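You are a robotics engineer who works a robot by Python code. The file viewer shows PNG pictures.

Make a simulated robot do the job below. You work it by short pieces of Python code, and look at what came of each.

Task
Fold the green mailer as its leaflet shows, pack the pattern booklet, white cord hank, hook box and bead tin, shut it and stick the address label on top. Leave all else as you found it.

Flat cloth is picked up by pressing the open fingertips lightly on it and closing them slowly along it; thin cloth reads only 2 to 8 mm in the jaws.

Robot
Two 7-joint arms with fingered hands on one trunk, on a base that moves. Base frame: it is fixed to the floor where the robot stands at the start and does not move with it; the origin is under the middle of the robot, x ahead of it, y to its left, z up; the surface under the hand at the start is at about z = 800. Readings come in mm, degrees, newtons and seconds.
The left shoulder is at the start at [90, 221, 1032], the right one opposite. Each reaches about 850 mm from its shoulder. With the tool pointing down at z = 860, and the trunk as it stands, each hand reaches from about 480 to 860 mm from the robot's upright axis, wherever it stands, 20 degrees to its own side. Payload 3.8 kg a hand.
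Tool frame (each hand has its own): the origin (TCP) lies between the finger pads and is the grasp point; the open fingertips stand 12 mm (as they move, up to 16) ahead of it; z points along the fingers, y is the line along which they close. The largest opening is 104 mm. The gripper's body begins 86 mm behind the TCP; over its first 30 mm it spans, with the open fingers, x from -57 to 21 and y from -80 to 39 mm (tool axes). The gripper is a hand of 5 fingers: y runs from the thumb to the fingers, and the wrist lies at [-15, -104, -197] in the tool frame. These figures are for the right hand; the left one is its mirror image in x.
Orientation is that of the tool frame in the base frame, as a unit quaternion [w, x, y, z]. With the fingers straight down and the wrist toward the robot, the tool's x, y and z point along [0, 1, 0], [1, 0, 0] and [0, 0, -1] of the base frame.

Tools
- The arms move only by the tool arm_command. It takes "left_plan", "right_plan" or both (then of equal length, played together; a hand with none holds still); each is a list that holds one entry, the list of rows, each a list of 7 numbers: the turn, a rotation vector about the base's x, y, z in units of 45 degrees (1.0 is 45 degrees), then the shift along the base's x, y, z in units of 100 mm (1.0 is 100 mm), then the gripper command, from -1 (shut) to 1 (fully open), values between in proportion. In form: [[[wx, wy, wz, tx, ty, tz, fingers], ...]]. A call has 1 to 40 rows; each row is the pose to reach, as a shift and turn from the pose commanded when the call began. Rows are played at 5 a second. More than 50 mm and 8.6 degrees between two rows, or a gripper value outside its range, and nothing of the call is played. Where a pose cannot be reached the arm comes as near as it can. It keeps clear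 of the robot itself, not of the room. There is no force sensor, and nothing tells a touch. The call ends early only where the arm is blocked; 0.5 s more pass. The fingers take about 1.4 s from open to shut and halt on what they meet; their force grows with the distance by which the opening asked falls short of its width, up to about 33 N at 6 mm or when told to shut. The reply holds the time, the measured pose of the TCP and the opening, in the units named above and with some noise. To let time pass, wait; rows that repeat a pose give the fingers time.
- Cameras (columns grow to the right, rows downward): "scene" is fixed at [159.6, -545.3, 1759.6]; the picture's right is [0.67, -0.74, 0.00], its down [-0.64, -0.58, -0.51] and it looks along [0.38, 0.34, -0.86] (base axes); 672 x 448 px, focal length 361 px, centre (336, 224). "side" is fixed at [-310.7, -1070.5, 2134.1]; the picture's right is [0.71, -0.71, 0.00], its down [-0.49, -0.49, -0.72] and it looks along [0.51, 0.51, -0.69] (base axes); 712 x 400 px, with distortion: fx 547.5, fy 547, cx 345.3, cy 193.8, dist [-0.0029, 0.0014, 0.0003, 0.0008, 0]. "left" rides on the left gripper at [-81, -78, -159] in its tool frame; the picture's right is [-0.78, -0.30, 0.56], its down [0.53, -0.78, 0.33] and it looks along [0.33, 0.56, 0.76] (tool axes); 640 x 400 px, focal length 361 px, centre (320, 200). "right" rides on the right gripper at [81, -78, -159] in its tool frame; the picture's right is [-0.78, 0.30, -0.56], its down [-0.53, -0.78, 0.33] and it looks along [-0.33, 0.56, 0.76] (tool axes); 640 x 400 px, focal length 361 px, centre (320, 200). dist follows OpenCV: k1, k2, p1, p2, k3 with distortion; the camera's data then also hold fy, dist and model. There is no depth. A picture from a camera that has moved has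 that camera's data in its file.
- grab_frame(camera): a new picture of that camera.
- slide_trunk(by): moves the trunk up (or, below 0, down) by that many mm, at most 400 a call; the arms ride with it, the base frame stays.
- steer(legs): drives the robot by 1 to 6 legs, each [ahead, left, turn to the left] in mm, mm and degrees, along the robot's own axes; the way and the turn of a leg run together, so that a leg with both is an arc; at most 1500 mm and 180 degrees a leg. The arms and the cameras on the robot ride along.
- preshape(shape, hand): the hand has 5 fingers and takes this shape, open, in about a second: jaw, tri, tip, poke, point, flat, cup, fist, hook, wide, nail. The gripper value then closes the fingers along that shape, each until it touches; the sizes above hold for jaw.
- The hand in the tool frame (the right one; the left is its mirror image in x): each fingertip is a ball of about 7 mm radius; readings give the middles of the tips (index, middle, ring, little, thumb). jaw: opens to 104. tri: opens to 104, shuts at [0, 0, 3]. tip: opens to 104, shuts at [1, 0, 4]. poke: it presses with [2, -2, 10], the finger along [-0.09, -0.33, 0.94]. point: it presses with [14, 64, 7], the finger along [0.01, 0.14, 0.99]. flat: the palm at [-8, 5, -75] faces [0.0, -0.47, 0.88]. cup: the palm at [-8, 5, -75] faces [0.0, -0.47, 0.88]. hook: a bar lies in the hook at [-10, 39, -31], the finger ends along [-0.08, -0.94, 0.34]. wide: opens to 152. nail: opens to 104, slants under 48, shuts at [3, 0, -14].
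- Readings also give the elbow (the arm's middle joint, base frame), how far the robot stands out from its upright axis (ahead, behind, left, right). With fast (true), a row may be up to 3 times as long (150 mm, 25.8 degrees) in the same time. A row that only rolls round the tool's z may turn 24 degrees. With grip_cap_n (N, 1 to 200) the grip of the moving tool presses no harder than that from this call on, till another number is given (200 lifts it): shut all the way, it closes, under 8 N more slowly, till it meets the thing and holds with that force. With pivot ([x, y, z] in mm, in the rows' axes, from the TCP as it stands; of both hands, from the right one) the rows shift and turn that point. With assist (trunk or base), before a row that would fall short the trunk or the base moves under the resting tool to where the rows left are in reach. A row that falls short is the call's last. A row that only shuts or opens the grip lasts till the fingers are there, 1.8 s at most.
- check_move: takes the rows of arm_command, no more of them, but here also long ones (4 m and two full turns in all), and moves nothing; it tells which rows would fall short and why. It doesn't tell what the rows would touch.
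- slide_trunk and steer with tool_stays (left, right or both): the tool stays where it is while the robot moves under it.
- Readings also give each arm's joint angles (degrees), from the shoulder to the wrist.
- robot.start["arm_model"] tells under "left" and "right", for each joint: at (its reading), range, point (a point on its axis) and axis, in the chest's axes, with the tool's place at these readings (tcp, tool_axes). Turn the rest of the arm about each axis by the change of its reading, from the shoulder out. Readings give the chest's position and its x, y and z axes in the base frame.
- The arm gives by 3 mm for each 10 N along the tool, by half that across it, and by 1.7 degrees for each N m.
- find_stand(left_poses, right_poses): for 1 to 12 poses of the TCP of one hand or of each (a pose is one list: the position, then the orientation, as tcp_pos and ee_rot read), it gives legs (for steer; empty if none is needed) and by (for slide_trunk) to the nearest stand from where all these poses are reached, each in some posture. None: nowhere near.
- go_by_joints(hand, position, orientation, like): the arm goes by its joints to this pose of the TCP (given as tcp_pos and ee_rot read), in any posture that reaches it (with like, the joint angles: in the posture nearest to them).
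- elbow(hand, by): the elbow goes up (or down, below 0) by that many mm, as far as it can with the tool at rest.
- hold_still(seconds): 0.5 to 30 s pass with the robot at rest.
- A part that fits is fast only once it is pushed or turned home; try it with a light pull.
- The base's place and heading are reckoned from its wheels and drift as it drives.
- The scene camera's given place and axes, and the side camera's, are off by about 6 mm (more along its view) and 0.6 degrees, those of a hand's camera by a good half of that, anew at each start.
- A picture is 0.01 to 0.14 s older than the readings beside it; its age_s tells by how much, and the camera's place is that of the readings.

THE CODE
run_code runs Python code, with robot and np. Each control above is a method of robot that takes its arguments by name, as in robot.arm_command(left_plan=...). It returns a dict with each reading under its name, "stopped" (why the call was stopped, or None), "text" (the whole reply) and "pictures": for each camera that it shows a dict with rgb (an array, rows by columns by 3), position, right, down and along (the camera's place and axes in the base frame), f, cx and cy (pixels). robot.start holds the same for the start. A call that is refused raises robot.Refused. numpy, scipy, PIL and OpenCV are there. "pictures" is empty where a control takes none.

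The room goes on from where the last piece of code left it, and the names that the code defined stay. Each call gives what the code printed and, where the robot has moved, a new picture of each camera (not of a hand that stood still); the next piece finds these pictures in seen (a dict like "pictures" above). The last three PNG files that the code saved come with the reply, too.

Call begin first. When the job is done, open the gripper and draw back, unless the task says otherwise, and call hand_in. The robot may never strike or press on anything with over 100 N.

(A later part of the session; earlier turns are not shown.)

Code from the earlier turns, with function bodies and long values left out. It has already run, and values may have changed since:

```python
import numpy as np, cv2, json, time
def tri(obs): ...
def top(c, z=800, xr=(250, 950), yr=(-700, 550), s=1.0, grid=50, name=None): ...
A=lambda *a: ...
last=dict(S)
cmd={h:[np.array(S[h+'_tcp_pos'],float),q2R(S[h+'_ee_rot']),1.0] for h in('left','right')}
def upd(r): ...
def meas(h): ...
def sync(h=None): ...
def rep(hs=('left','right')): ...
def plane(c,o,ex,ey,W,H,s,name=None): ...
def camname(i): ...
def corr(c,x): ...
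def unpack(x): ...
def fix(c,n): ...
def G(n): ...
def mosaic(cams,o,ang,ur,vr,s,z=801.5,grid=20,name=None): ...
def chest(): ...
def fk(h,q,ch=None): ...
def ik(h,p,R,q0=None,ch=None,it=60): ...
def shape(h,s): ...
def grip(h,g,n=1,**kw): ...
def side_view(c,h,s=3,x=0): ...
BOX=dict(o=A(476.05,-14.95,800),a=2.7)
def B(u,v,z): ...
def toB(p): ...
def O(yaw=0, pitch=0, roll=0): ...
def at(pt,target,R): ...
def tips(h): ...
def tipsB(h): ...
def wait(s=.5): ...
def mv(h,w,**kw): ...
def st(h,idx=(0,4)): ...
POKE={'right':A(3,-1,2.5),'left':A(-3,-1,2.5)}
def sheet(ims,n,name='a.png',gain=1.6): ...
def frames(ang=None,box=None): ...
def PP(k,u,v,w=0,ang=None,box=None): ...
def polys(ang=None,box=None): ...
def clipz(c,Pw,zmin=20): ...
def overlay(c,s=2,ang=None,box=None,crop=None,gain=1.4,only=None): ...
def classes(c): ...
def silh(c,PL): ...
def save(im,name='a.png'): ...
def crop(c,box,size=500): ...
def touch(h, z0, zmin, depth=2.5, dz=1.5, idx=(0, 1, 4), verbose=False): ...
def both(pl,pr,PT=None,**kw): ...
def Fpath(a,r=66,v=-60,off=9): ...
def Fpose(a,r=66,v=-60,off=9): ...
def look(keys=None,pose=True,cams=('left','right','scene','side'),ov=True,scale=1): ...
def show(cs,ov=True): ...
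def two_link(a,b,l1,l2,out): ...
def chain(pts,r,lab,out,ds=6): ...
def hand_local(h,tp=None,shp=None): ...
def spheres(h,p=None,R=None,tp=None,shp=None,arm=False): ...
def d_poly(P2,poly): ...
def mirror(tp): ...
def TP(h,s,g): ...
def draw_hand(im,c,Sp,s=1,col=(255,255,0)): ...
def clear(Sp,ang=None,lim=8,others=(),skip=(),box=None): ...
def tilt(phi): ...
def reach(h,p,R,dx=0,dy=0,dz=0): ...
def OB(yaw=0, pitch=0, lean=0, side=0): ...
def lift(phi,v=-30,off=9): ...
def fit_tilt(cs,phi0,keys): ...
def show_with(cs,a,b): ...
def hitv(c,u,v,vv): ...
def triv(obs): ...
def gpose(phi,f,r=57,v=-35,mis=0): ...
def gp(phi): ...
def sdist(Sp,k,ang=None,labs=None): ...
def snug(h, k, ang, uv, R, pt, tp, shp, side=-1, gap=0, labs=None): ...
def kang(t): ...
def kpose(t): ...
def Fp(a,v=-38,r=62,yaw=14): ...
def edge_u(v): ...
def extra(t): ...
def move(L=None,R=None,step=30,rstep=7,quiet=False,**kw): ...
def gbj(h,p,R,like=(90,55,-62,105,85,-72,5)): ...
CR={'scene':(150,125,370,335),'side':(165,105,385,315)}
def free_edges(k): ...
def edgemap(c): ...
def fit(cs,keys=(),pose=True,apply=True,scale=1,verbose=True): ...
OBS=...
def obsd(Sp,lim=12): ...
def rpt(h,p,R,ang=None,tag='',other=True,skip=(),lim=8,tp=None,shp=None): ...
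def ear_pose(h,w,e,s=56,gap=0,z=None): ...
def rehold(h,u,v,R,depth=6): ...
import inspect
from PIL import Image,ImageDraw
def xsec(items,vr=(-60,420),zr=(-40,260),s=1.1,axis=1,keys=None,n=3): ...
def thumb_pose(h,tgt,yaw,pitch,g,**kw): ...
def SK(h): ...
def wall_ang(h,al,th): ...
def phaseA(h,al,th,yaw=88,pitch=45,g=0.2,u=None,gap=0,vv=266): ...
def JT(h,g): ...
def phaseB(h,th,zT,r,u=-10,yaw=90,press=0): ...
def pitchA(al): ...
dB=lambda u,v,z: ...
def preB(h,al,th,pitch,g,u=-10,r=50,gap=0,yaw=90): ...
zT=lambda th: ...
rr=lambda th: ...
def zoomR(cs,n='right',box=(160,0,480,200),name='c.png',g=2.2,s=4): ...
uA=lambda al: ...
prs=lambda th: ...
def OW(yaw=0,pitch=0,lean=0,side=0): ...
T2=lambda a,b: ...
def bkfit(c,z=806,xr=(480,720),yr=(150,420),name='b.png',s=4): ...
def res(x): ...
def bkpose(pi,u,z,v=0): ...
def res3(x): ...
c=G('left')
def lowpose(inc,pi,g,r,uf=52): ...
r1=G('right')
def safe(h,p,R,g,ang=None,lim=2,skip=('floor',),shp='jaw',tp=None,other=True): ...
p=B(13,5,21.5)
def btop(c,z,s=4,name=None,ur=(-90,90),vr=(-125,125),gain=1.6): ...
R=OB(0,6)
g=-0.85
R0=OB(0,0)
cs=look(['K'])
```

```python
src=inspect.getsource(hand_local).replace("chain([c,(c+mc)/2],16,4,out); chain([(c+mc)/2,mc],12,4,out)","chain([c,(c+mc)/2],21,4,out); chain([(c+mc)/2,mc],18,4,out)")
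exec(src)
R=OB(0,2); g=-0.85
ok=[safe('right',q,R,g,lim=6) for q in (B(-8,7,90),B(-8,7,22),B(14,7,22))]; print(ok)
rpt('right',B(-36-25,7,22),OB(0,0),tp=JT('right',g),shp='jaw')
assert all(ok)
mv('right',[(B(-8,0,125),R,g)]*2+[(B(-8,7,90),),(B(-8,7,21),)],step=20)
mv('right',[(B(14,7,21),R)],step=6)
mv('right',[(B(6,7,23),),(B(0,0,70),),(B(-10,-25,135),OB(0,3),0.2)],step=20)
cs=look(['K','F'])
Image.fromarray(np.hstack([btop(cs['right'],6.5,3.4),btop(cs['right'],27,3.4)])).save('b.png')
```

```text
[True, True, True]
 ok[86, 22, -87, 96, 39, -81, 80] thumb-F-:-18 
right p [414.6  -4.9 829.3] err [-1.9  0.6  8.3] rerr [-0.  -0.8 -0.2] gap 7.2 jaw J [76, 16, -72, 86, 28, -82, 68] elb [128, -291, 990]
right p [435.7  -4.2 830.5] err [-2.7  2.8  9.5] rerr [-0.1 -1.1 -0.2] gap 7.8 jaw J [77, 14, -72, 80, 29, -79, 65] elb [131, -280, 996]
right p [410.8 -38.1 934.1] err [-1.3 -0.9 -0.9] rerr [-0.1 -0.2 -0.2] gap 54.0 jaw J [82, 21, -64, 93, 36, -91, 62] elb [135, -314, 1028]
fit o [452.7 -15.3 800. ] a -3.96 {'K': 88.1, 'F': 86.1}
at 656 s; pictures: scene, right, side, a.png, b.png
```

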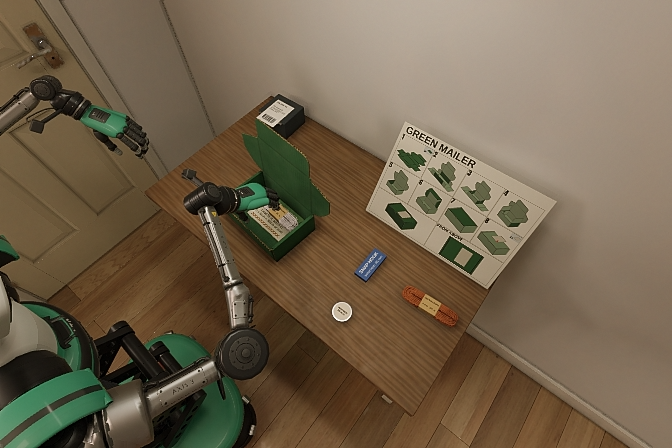

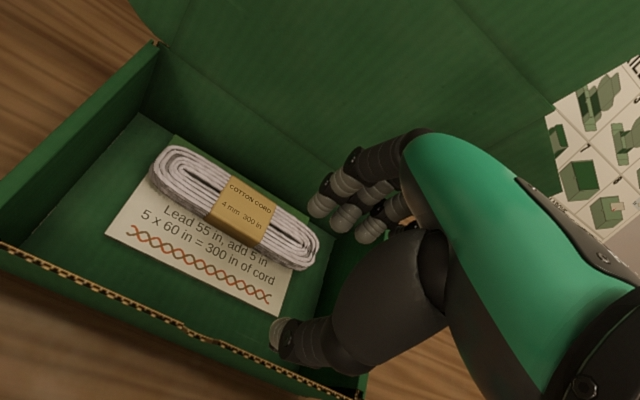

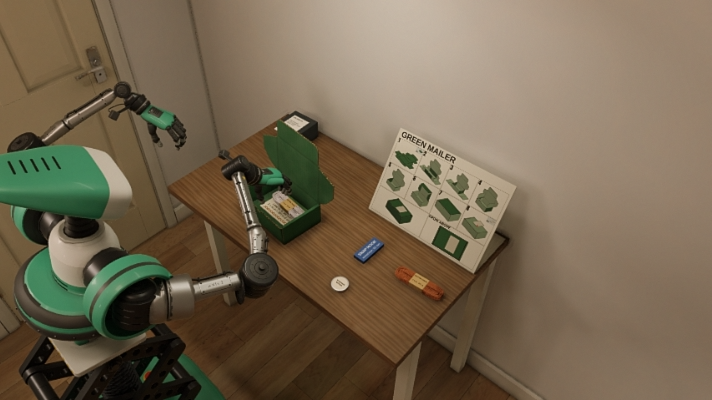

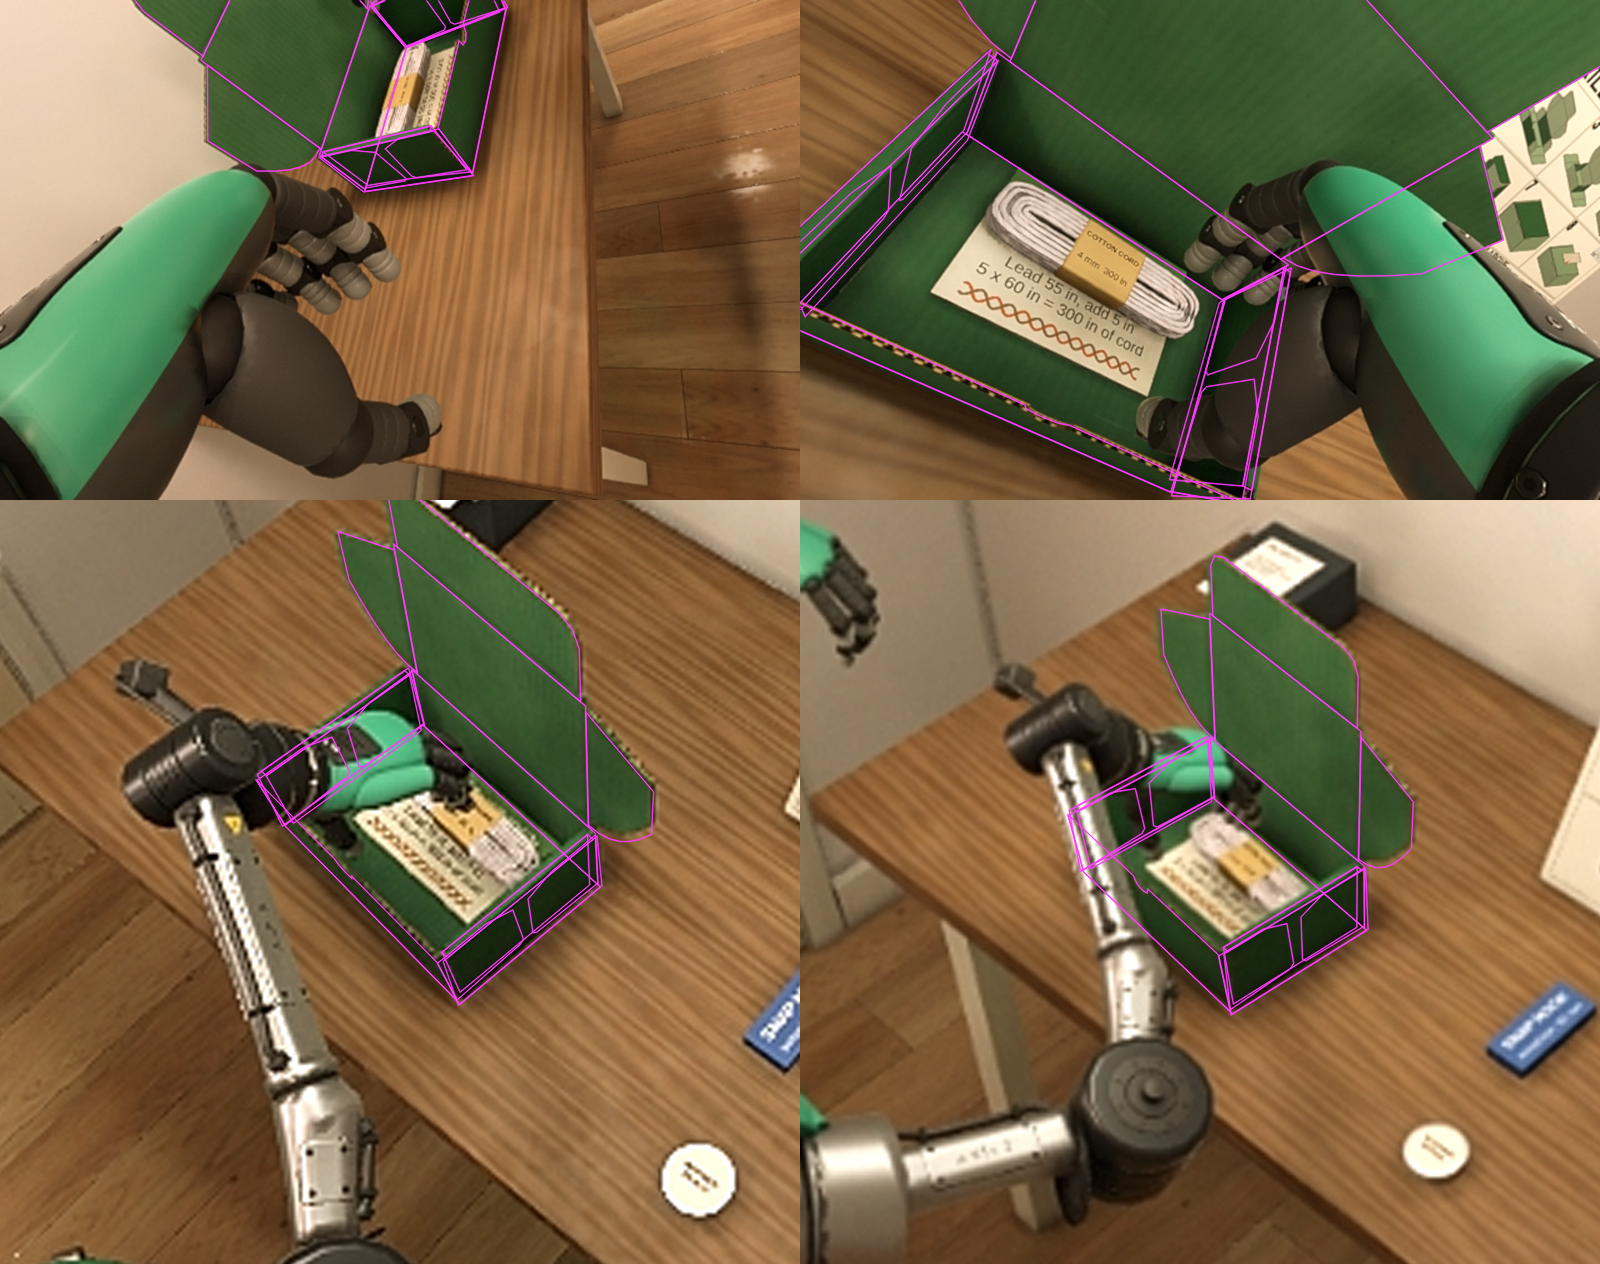

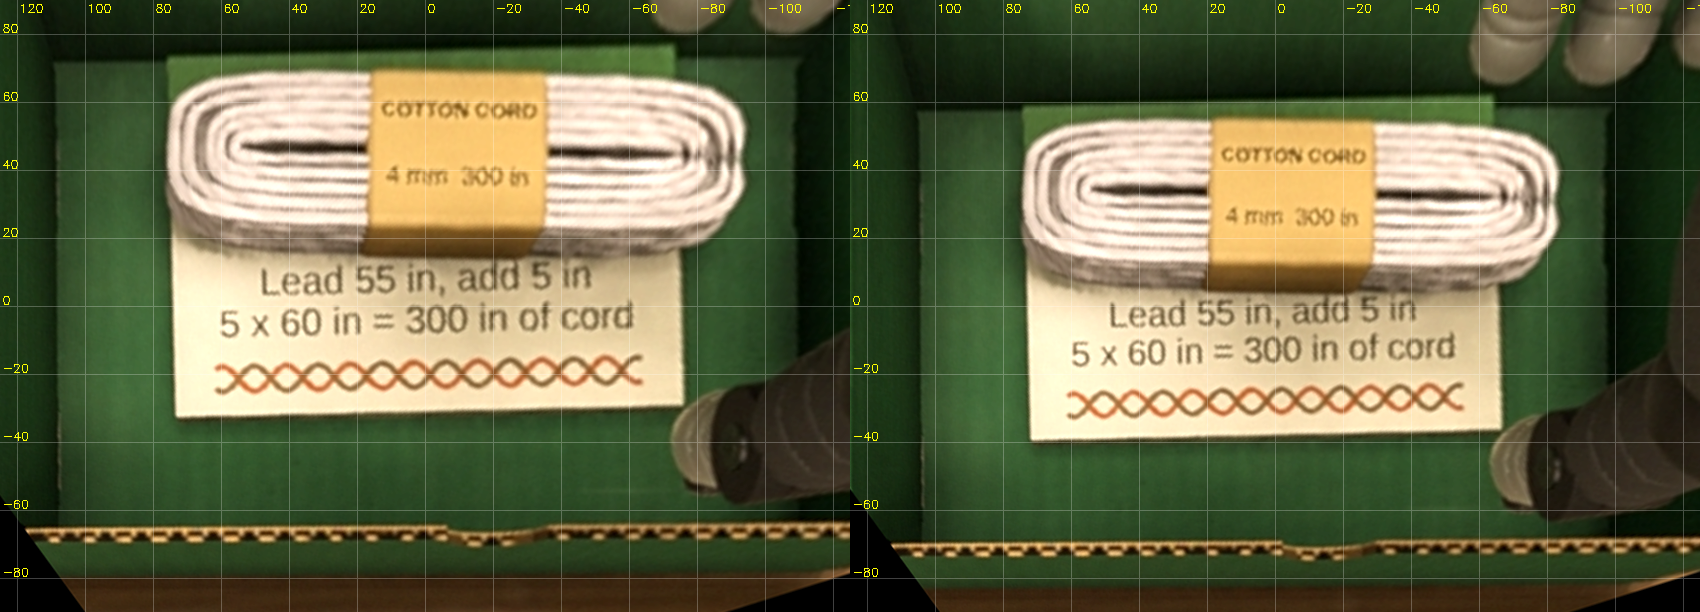

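```python
CR['scene']=(170,90,390,300); CR['side']=(185,85,405,295)
mv('right',[(B(-70,-60,200),OB(0,10),1.0)]*1); grip('right',1.0,n=2)
shape('right','poke'); tp=last['right_fingertips']; print(tp,POKE)
R=OB(0,18); t0=np.array(tp[0])
for u,z in ((0,90),(0,17),(25,17)):
    rpt('right',at(t0,B(u,-3,z),R),R,tp=tp,shp='poke',lim=15,tag=f'{u} {z}')
print([ (at(t0,B(0,-3,17),R)+R.apply(t)-BOX['o']).round() for t in tp])
```

```text
right p [ 379.8  -70.3 1000.9] err [1.  0.1 0.9] rerr [ 0.3 -0.2  0.2] gap 93.9 jaw J [85, 30, -61, 108, 37, -97, 64] elb [122, -354, 1044]
[[1.9, 6.2, 3.4], [-8.5, -2.9, -43.3], [-25.3, -6.3, -50.6], [-38.5, -7.6, -56.7], [10.1, 1.1, -39.0]] {'right': array([ 3. , -1. ,  2.5]), 'left': array([-3. , -1. ,  2.5])}
0 90 ok[87, 22, -82, 93, 24, -77, 77]  
0 17 ok[77, 21, -82, 89, 14, -73, 79] index-floor+:8 thumb-F+:-5 index-table:10 
25 17 ok[78, 19, -81, 82, 15, -69, 77] index-floor+:8 index-table:10 
[array([-0., -3., 17.]), array([-24., -12.,  59.]), array([-31., -28.,  64.]), array([-35., -41.,  70.]), array([-18.,   6.,  56.])]
at 659 s; pictures: scene, right, side
```

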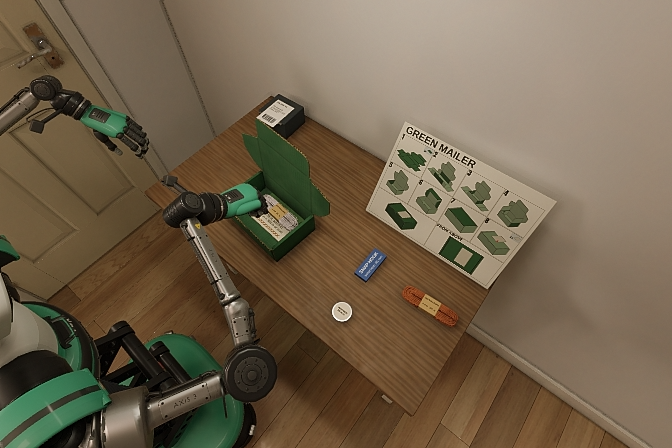

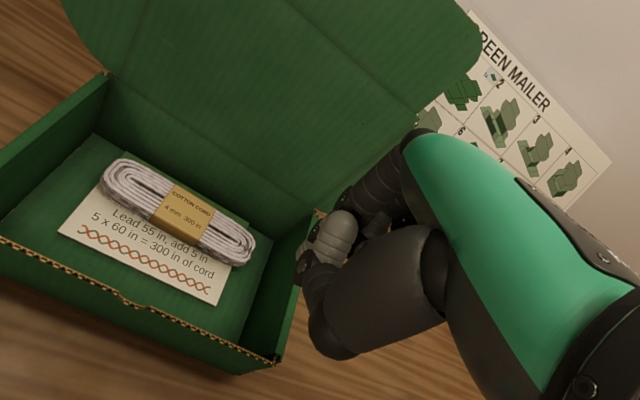

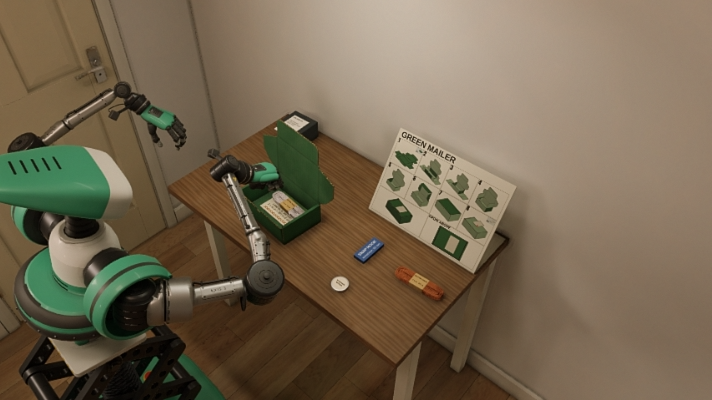

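```python
R=OB(0,8); R2=OB(0,13)
assert safe('right',at(t0,B(0,-3,18),R),R,1,tp=tp,shp='poke',lim=2)
mv('right',[(at(t0,B(0,-3,110),R),R),(at(t0,B(0,-3,40),R),),(at(t0,B(0,-3,18),R),)],step=20)
e=meas('right')[0]-cmd['right'][0]
if e[2]<3.5:
    mv('right',[(at(t0,B(24,-3,18),R2),R2)],step=6)
mv('right',[(at(t0,B(12,-3,20),R),R),(at(t0,B(5,-3,110),R),),(B(-50,-50,190),)],step=25)
cs=look(['K','F'])
Image.fromarray(np.hstack([btop(cs['right'],6.5,3.4),btop(cs['right'],27,3.4)])).save('b.png')
```

```text
right p [444.6 -19.2 821.3] err [-1.2  0.6  0.8] rerr [ 0.  -0.   0.2] gap 0.3 poke J [75, 17, -73, 83, 23, -75, 67] elb [125, -295, 984]
right p [470.1 -22.3 821.8] err [ 0.5 -0.9  1.9] rerr [0.1 0.3 0.1] gap 0.3 poke J [75, 17, -74, 80, 19, -71, 68] elb [126, -290, 985]
right p [399.2 -62.6 990.9] err [-0.2 -0.8  0.9] rerr [ 0.1 -0.3  0.2] gap 0.3 poke J [85, 26, -61, 102, 37, -95, 61] elb [130, -339, 1047]
fit o [452.8 -15.6 800. ] a -3.68 {'K': 88.2, 'F': 86.4}
at 666 s; pictures: scene, right, side, a.png, b.png
```

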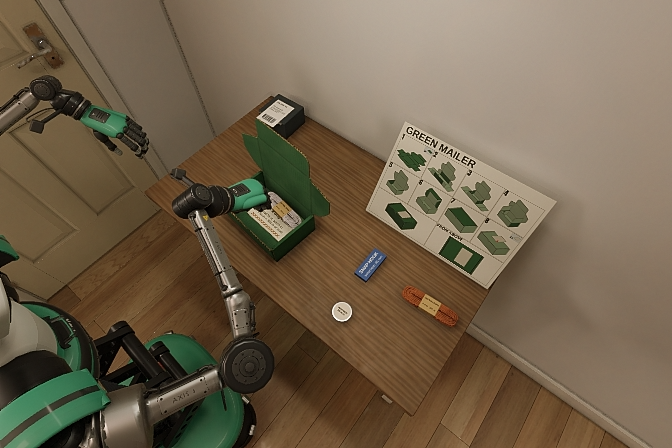

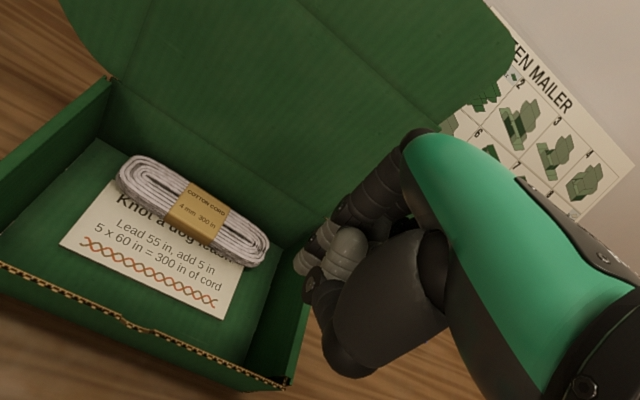

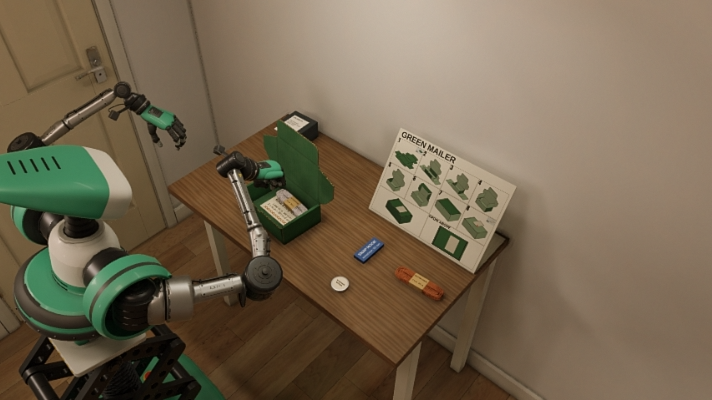

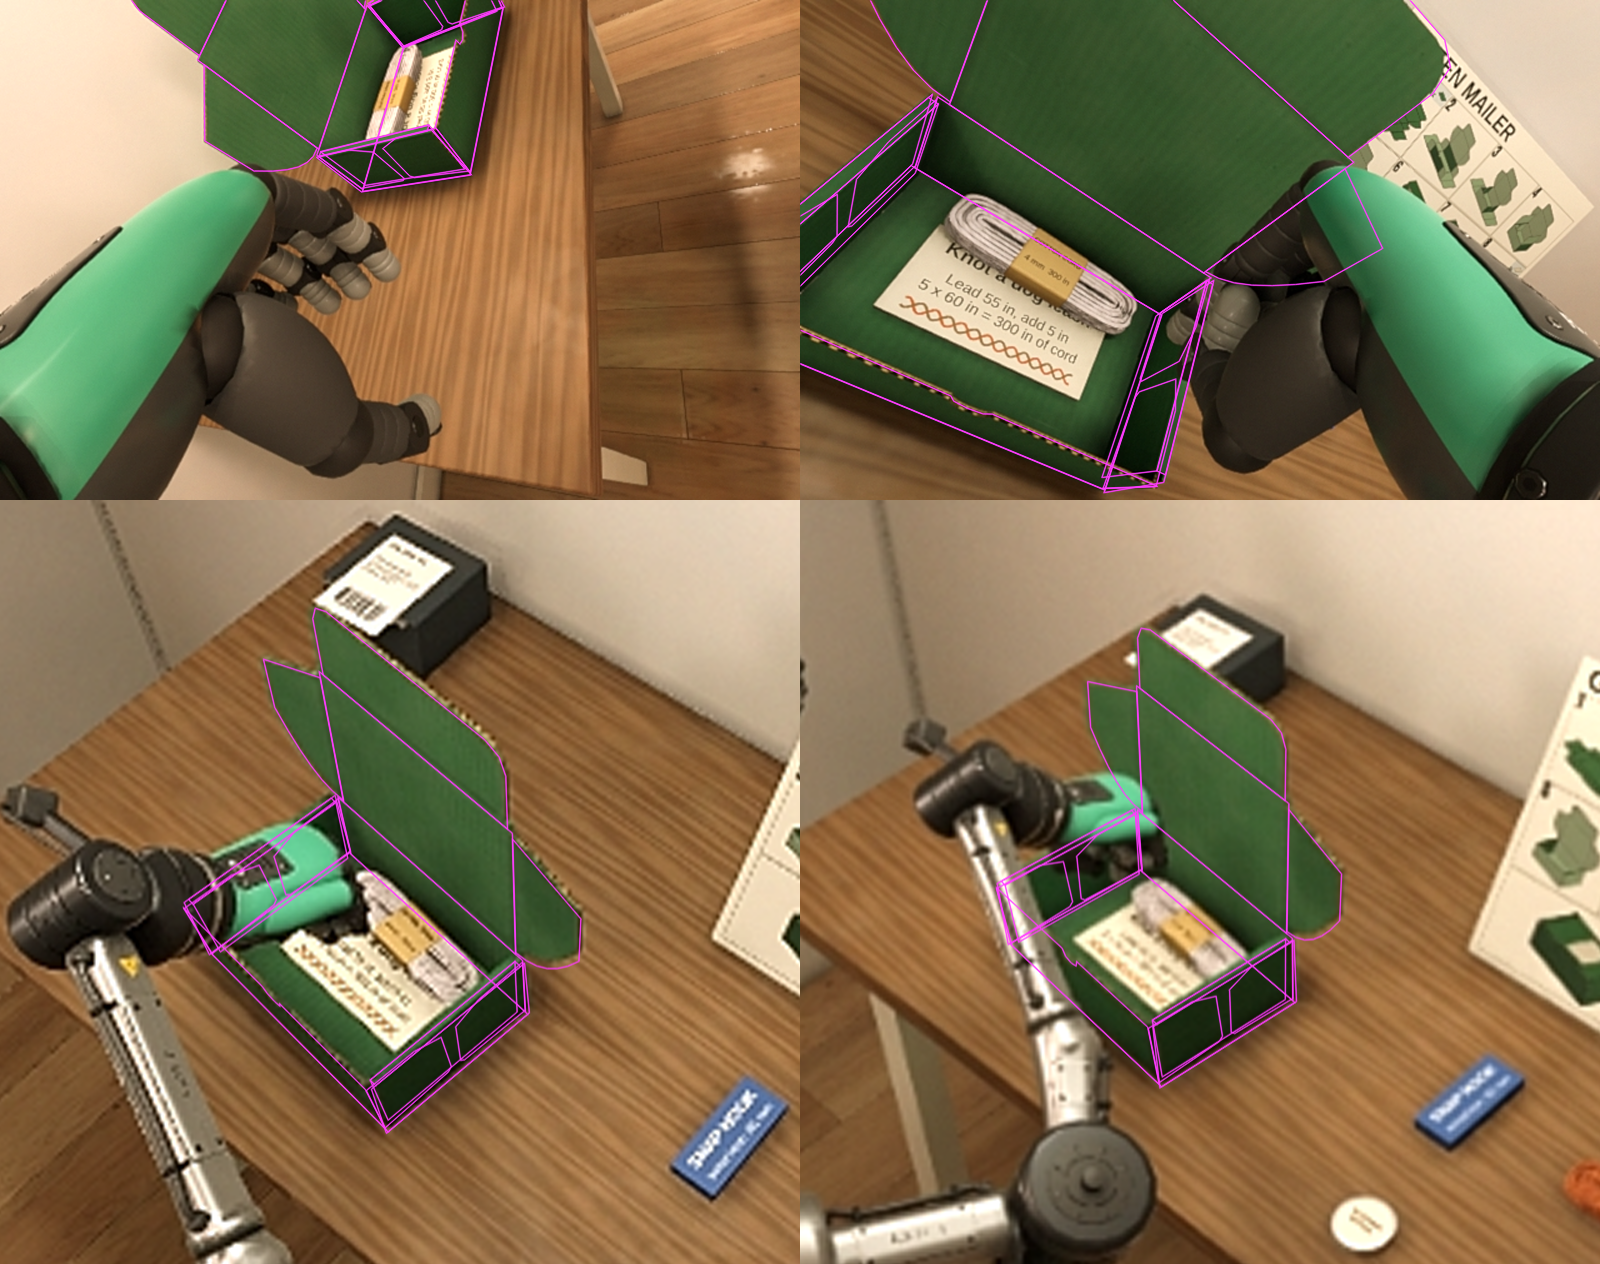

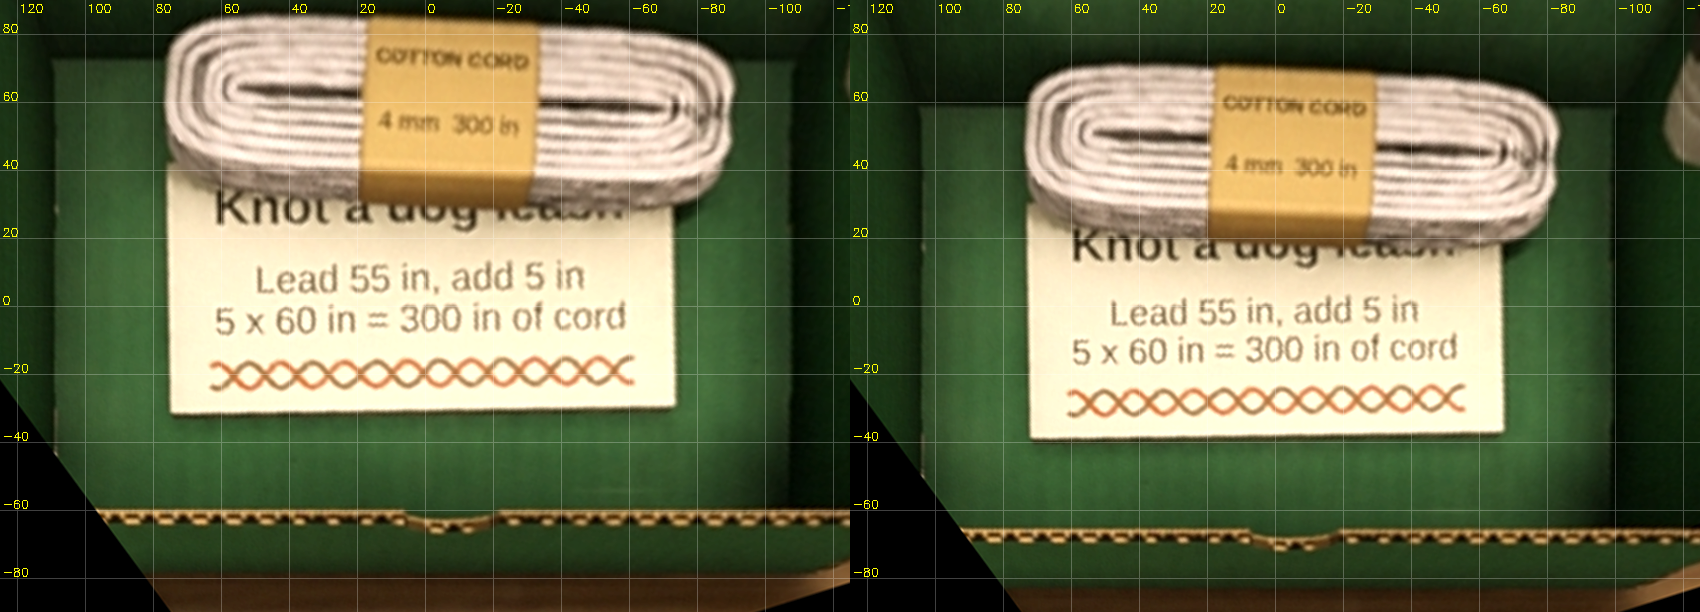

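```python
OBS.pop('white',None)
mv('right',[(A(370,-300,980),OW(40,0))])
shape('right','jaw')
r=upd(robot.steer(legs=[[130,-30,0]])); print(extra(r['text']),r['stopped']); sync(); rep()
R=OW(91.5,0)
for z in (900,811): rpt('right',A(531,-343,z),R,tp=JT('right',0.2),shp='jaw',lim=20)
mv('right',[(A(560,-400,900),R,0.2)])
c=G('right'); r3=c
Image.fromarray(np.hstack([top(c,z,(430,620),(-420,-270),4,20) for z in (800,815)])).point(lambda x:min(255,x*1.4)).save('b.png')
```

```text
right p [ 368.4 -300.8  980.2] err [-1.6 -0.8  0.2] rerr [0.3 0.  0.2] gap 0.3 poke J [75, 62, -44, 95, 88, -77, -14] elb [12, -482, 1052]
[] None
left p [ 418.9  299.5 1001.7] err [0. 0. 0.] rerr [0. 0. 0.] gap 52.1 jaw J [56, 82, -27, 100, 116, -78, -43] elb [63, 470, 1082]
right p [ 499.6 -329.4  982. ] err [0. 0. 0.] rerr [0. 0. 0.] gap 97.0 jaw J [75, 62, -44, 95, 88, -77, -14] elb [137, -509, 1055]
 ok[90, 44, -69, 52, 112, -93, -84]  
 ok[81, 41, -67, 47, 109, -87, -91] middle-table:-0 thumb-hook:9
!! None right hand out of reach, approached as far as the arm can: row 8 (row 8: the arm is stretched; short by 6.0 mm and 2.0 degrees)
right p [ 556.3 -396.2  902.1] err [-3.7  3.8  2.1] rerr [ 0.1  0.1 -2.5] gap 62.9 jaw J [95, 28, -51, 15, 90, -103, -100] elb [264, -382, 1096]
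Traceback (most recent call last):
  File "code129", line 8, in <module>
    mv('right',[(A(560,-400,900),R,0.2)])
    ~~^^^^^^^^^^^^^^^^^^^^^^^^^^^^^^^^^^^
  File "code15", line 13, in mv
    def mv(h,w,**kw): return move(**{('L' if h=='left' else 'R'):w},**kw)
                             ~~~~^^^^^^^^^^^^^^^^^^^^^^^^^^^^^^^^^^^^^^^^
  File "code59", line 23, in move
    raise RuntimeError('move ended early')
RuntimeError: move ended early
at 674 s; pictures: scene, right, left, side
```

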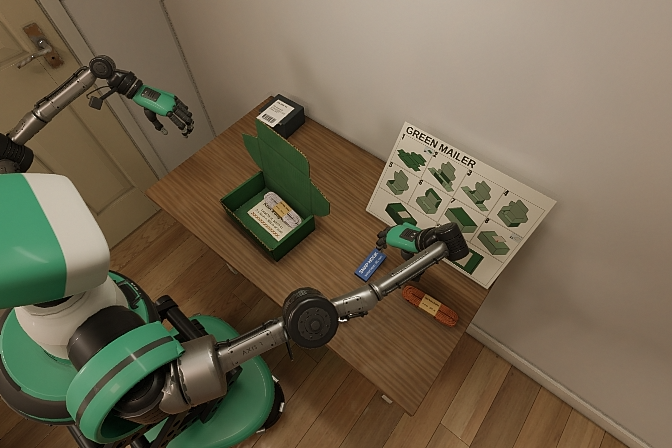

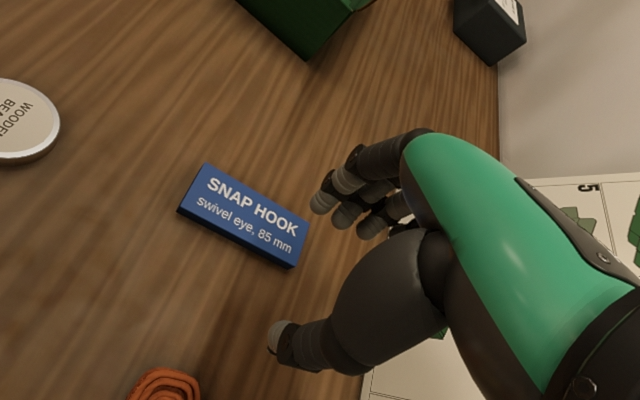

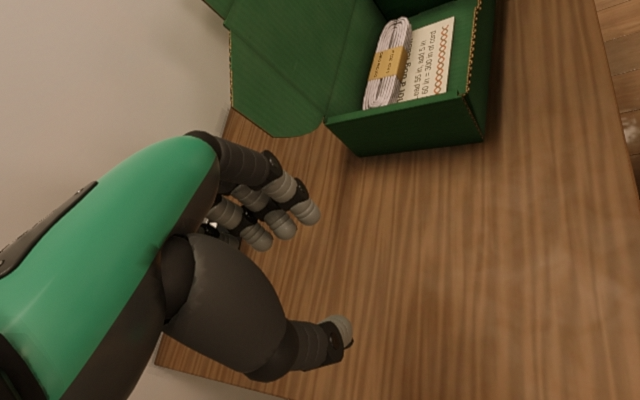

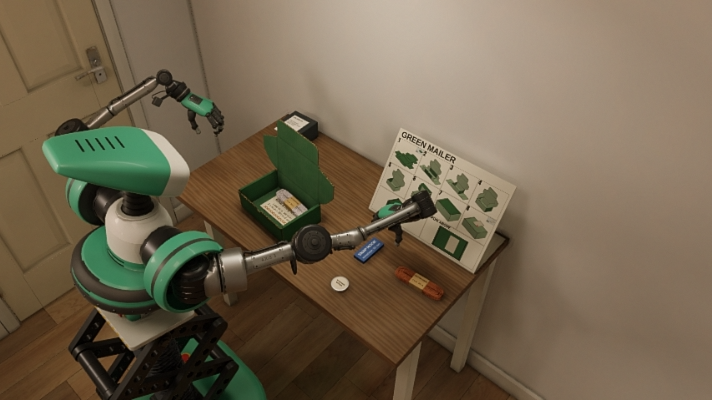

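```python
r3=G('right')
for nm,a,b in [('nearL',(208,179),(205,163)),('nearR',(283,223),(180,205)),('farR',(353,117),(294,264)),('farL',(299,74),(309,223))]:
    p,e=tri([(r1,a[0]/1.5,a[1]/1.5),(r3,*b)]); print(nm,p.round(1),e)
print(tri([(r1,165/1.5,404/1.5),(r3,8,118)]))
Image.fromarray(np.hstack([top(r3,z,(430,620),(-420,-270),4,20) for z in (800,812)])).point(lambda x:min(255,x*1.4)).save('b.png')
```

```text
nearL [ 488.1 -321.8  807.8] [array([0.1, 0.5]), array([ 0.5, -0.2])]
nearR [ 488.2 -365.1  812.6] [array([-0.1, -0.2]), array([-0.3,  0.1])]
farR [ 585.4 -362.   813.1] [array([-0.1, -0.5]), array([-0.5,  0.3])]
farL [ 585.8 -321.8  813.5] [array([-0. ,  0.1]), array([ 0.1, -0. ])]
(array([ 377.412459  , -368.40298251,  807.02417345]), [array([-0.5, -1.2]), array([-1.8,  0.4])])
at 674 s; pictures: b.png
```

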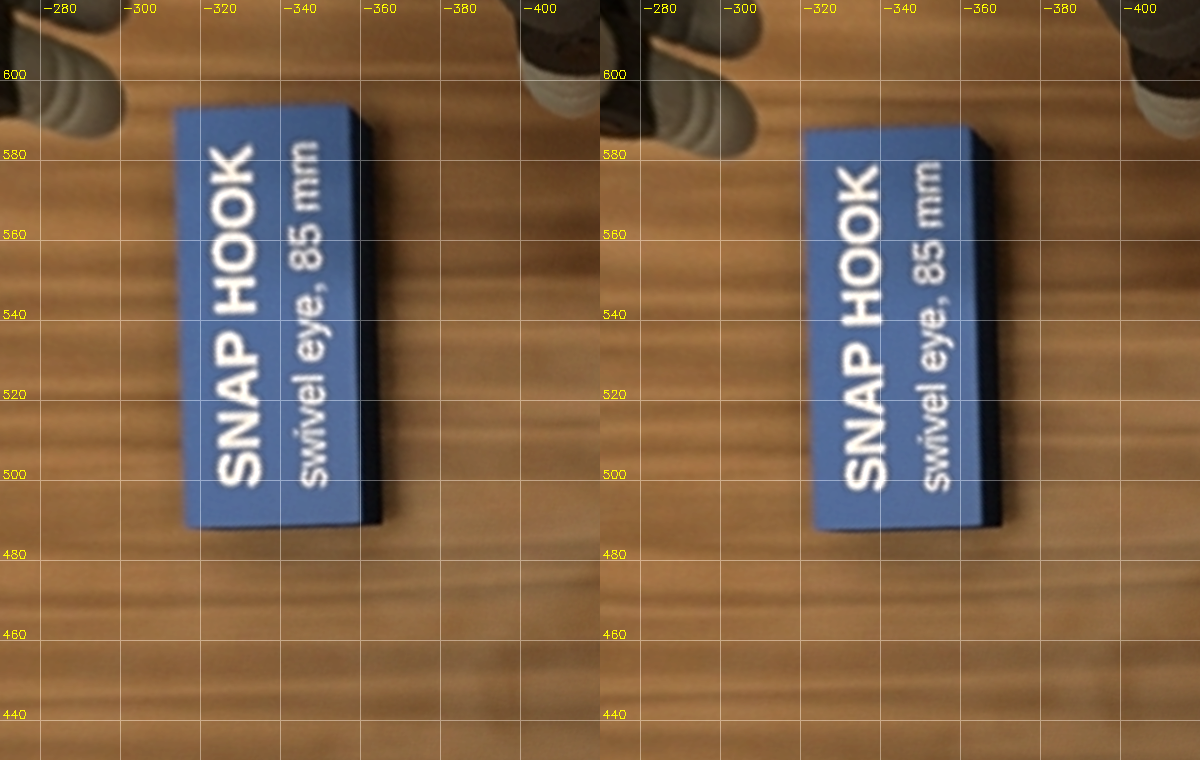

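```python
R=OW(91.6,0)
mv('right',[(A(532,-343.5,870),R,0.2),(A(532,-343.5,820),)])
touch('right',14,8,depth=1.5,dz=1.5)
p=cmd['right'][0].copy(); mv('right',[(p+[0,0,1.5],)],quiet=True)
grip('right',-1,n=3,grip_cap_n=10); st('right',(0,1,4)); print(tips('right').round(1))
mv('right',[(p+[0,0,10],),(p+[-5,0,60],)],step=12); st('right',(0,1,4))
```

```text
right p [ 532.7 -346.3  820. ] err [ 0.7 -2.8  0. ] rerr [0.1 0.1 0. ] gap 62.9 jaw J [75, 38, -49, 47, 96, -93, -89] elb [220, -426, 1011]
r cmd [ 100.1 -322.1    8. ] err [-0.  -2.8  2.8] rot [ 0.1 -0.1  0.1] gap 63.2 | i [6.1, 39.4, 4.4] B[  90.3 -286.3    6.5] | m [-12.2, 37.9, 3.4] B[ 108.7 -286.1    7.5] | t [-0.2, -39.5, 3.4] B[ 104.  -364.2    7.3]
r cmd [ 100.1 -322.1    9.5] err [ 1.2 -1.9  1.6] rot [0.1 0.  0.1] gap 37.7 | i [5.9, 24.5, 4.0] B[  93.2 -300.2    7.1] | m [-10.9, 24.3, 4.4] B[ 109.9 -298.8    6.7] | t [-0.5, -29.4, 2.9] B[ 104.6 -353.3    8.1]
[[ 526.5 -321.2  807.1]
 [ 543.3 -320.9  806.7]
 [ 559.6 -321.   811.7]
 [ 575.4 -324.6  822.3]
 [ 534.5 -374.9  808.1]]
right p [ 527.5 -344.3  868. ] err [ 0.5 -0.8  0. ] rerr [-0.   0.1  0. ] gap 34.2 jaw J [77, 40, -47, 53, 96, -97, -84] elb [220, -436, 1025]
r cmd [  95.1 -322.5   68. ] err [ 0.6 -0.8  0. ] rot [-0.   0.1  0. ] gap 34.2 | i [6.0, 23.3, 3.8] B[  87.6 -300.6   64.2] | m [-11.2, 23.5, 4.0] B[ 104.7 -298.8   64. ] | t [-0.1, -29.0, 3.8] B[  98.5 -352.1   64.2]
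at 681 s; pictures: scene, right, side
```

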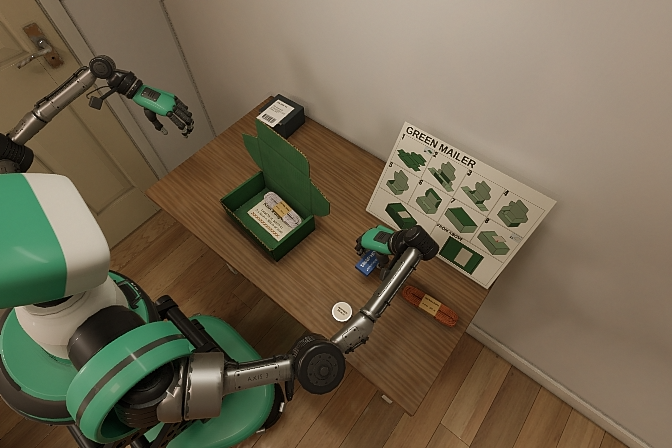

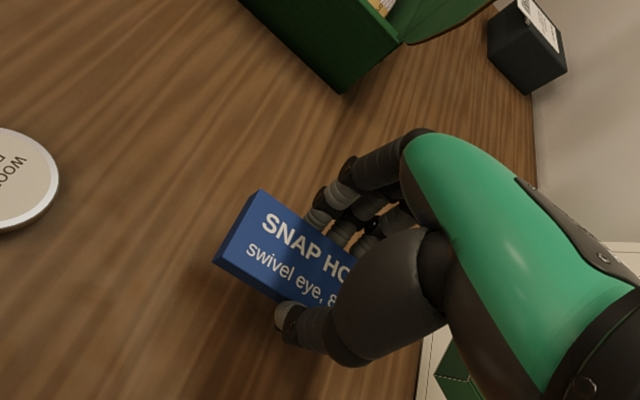

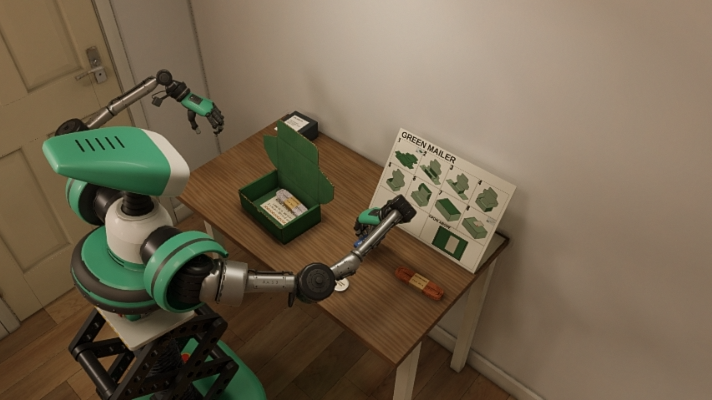

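```python
OBS.pop('hook',None)
R=OB(0,0); p=B(-11,40,18.5)
rpt('right',p,R,tp=JT('right',-0.05),shp='jaw',lim=15)
mv('right',[(A(490,-330,950),OW(70,0)),(A(430,-220,965),OW(25,0)),(B(-25,0,160),R),(B(-12,40,110),)],step=30)
cs=look(['K'])
p=B(-11,40,18.5)
mv('right',[(B(-11,40,40),),(B(-11,40,24),)],step=12)
touch('right',21,17,depth=2.2,dz=1.5)
mv('right',[(None,None,-0.05)]*2,grip_cap_n=200)
mv('right',[(B(-11,40,50),),(B(-15,-20,140),)],step=15)
cs=look(['K'])
Image.fromarray(np.hstack([btop(cs['right'],6.5,3.4),btop(cs['right'],19,3.4)])).save('b.png')
```

```text
ok[87, 14, -91, 98, 39, -87, 89] index-floor+:6 middle-floor+:5 ring-floor+:9 thumb-floor+:6 thumb-F+:13 middle-table:7 
right p [442.9  24.9 909.3] err [-0.5 -0.2 -0.7] rerr [0.3 0.2 0. ] gap 34.9 jaw J [84, 12, -74, 101, 38, -100, 79] elb [278, -299, 1026]
fit o [453.4 -16.  800. ] a -3.94 {'K': 88.5}
right p [445.6  23.3 829.6] err [ 0.5 -1.4  5.6] rerr [ 0.1 -0.7  0.1] gap 35.5 jaw J [78, 13, -80, 99, 31, -93, 82] elb [268, -307, 995]
r cmd [-11.  40.  21.] err [ 0.8 -1.3  8.1] rot [-0.1 -1.2  0.1] gap 35.7 | i [6.4, 23.0, 4.7] B[12.8 45.2 24.9] | m [-10.4, 22.6, 2.6] B[12.5 28.4 27. ] | t [1.1, -28.6, 2.9] B[-38.8  39.6  25.6]
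right p [444.1  24.7 828.3] err [-1.   0.   7.3] rerr [-0.1 -1.2  0.2] gap 50.4 jaw J [78, 13, -81, 99, 30, -93, 82] elb [267, -305, 996]
right p [437.  -38.6 941.7] err [-0.  -3.7  1.7] rerr [-0.1  0.1  0.1] gap 48.8 jaw J [85, 23, -69, 111, 43, -103, 76] elb [265, -355, 1035]
fit o [460.5 -16.7 800. ] a -4.45 {'K': 88.4}
at 693 s; pictures: scene, right, side, a.png, b.png
```

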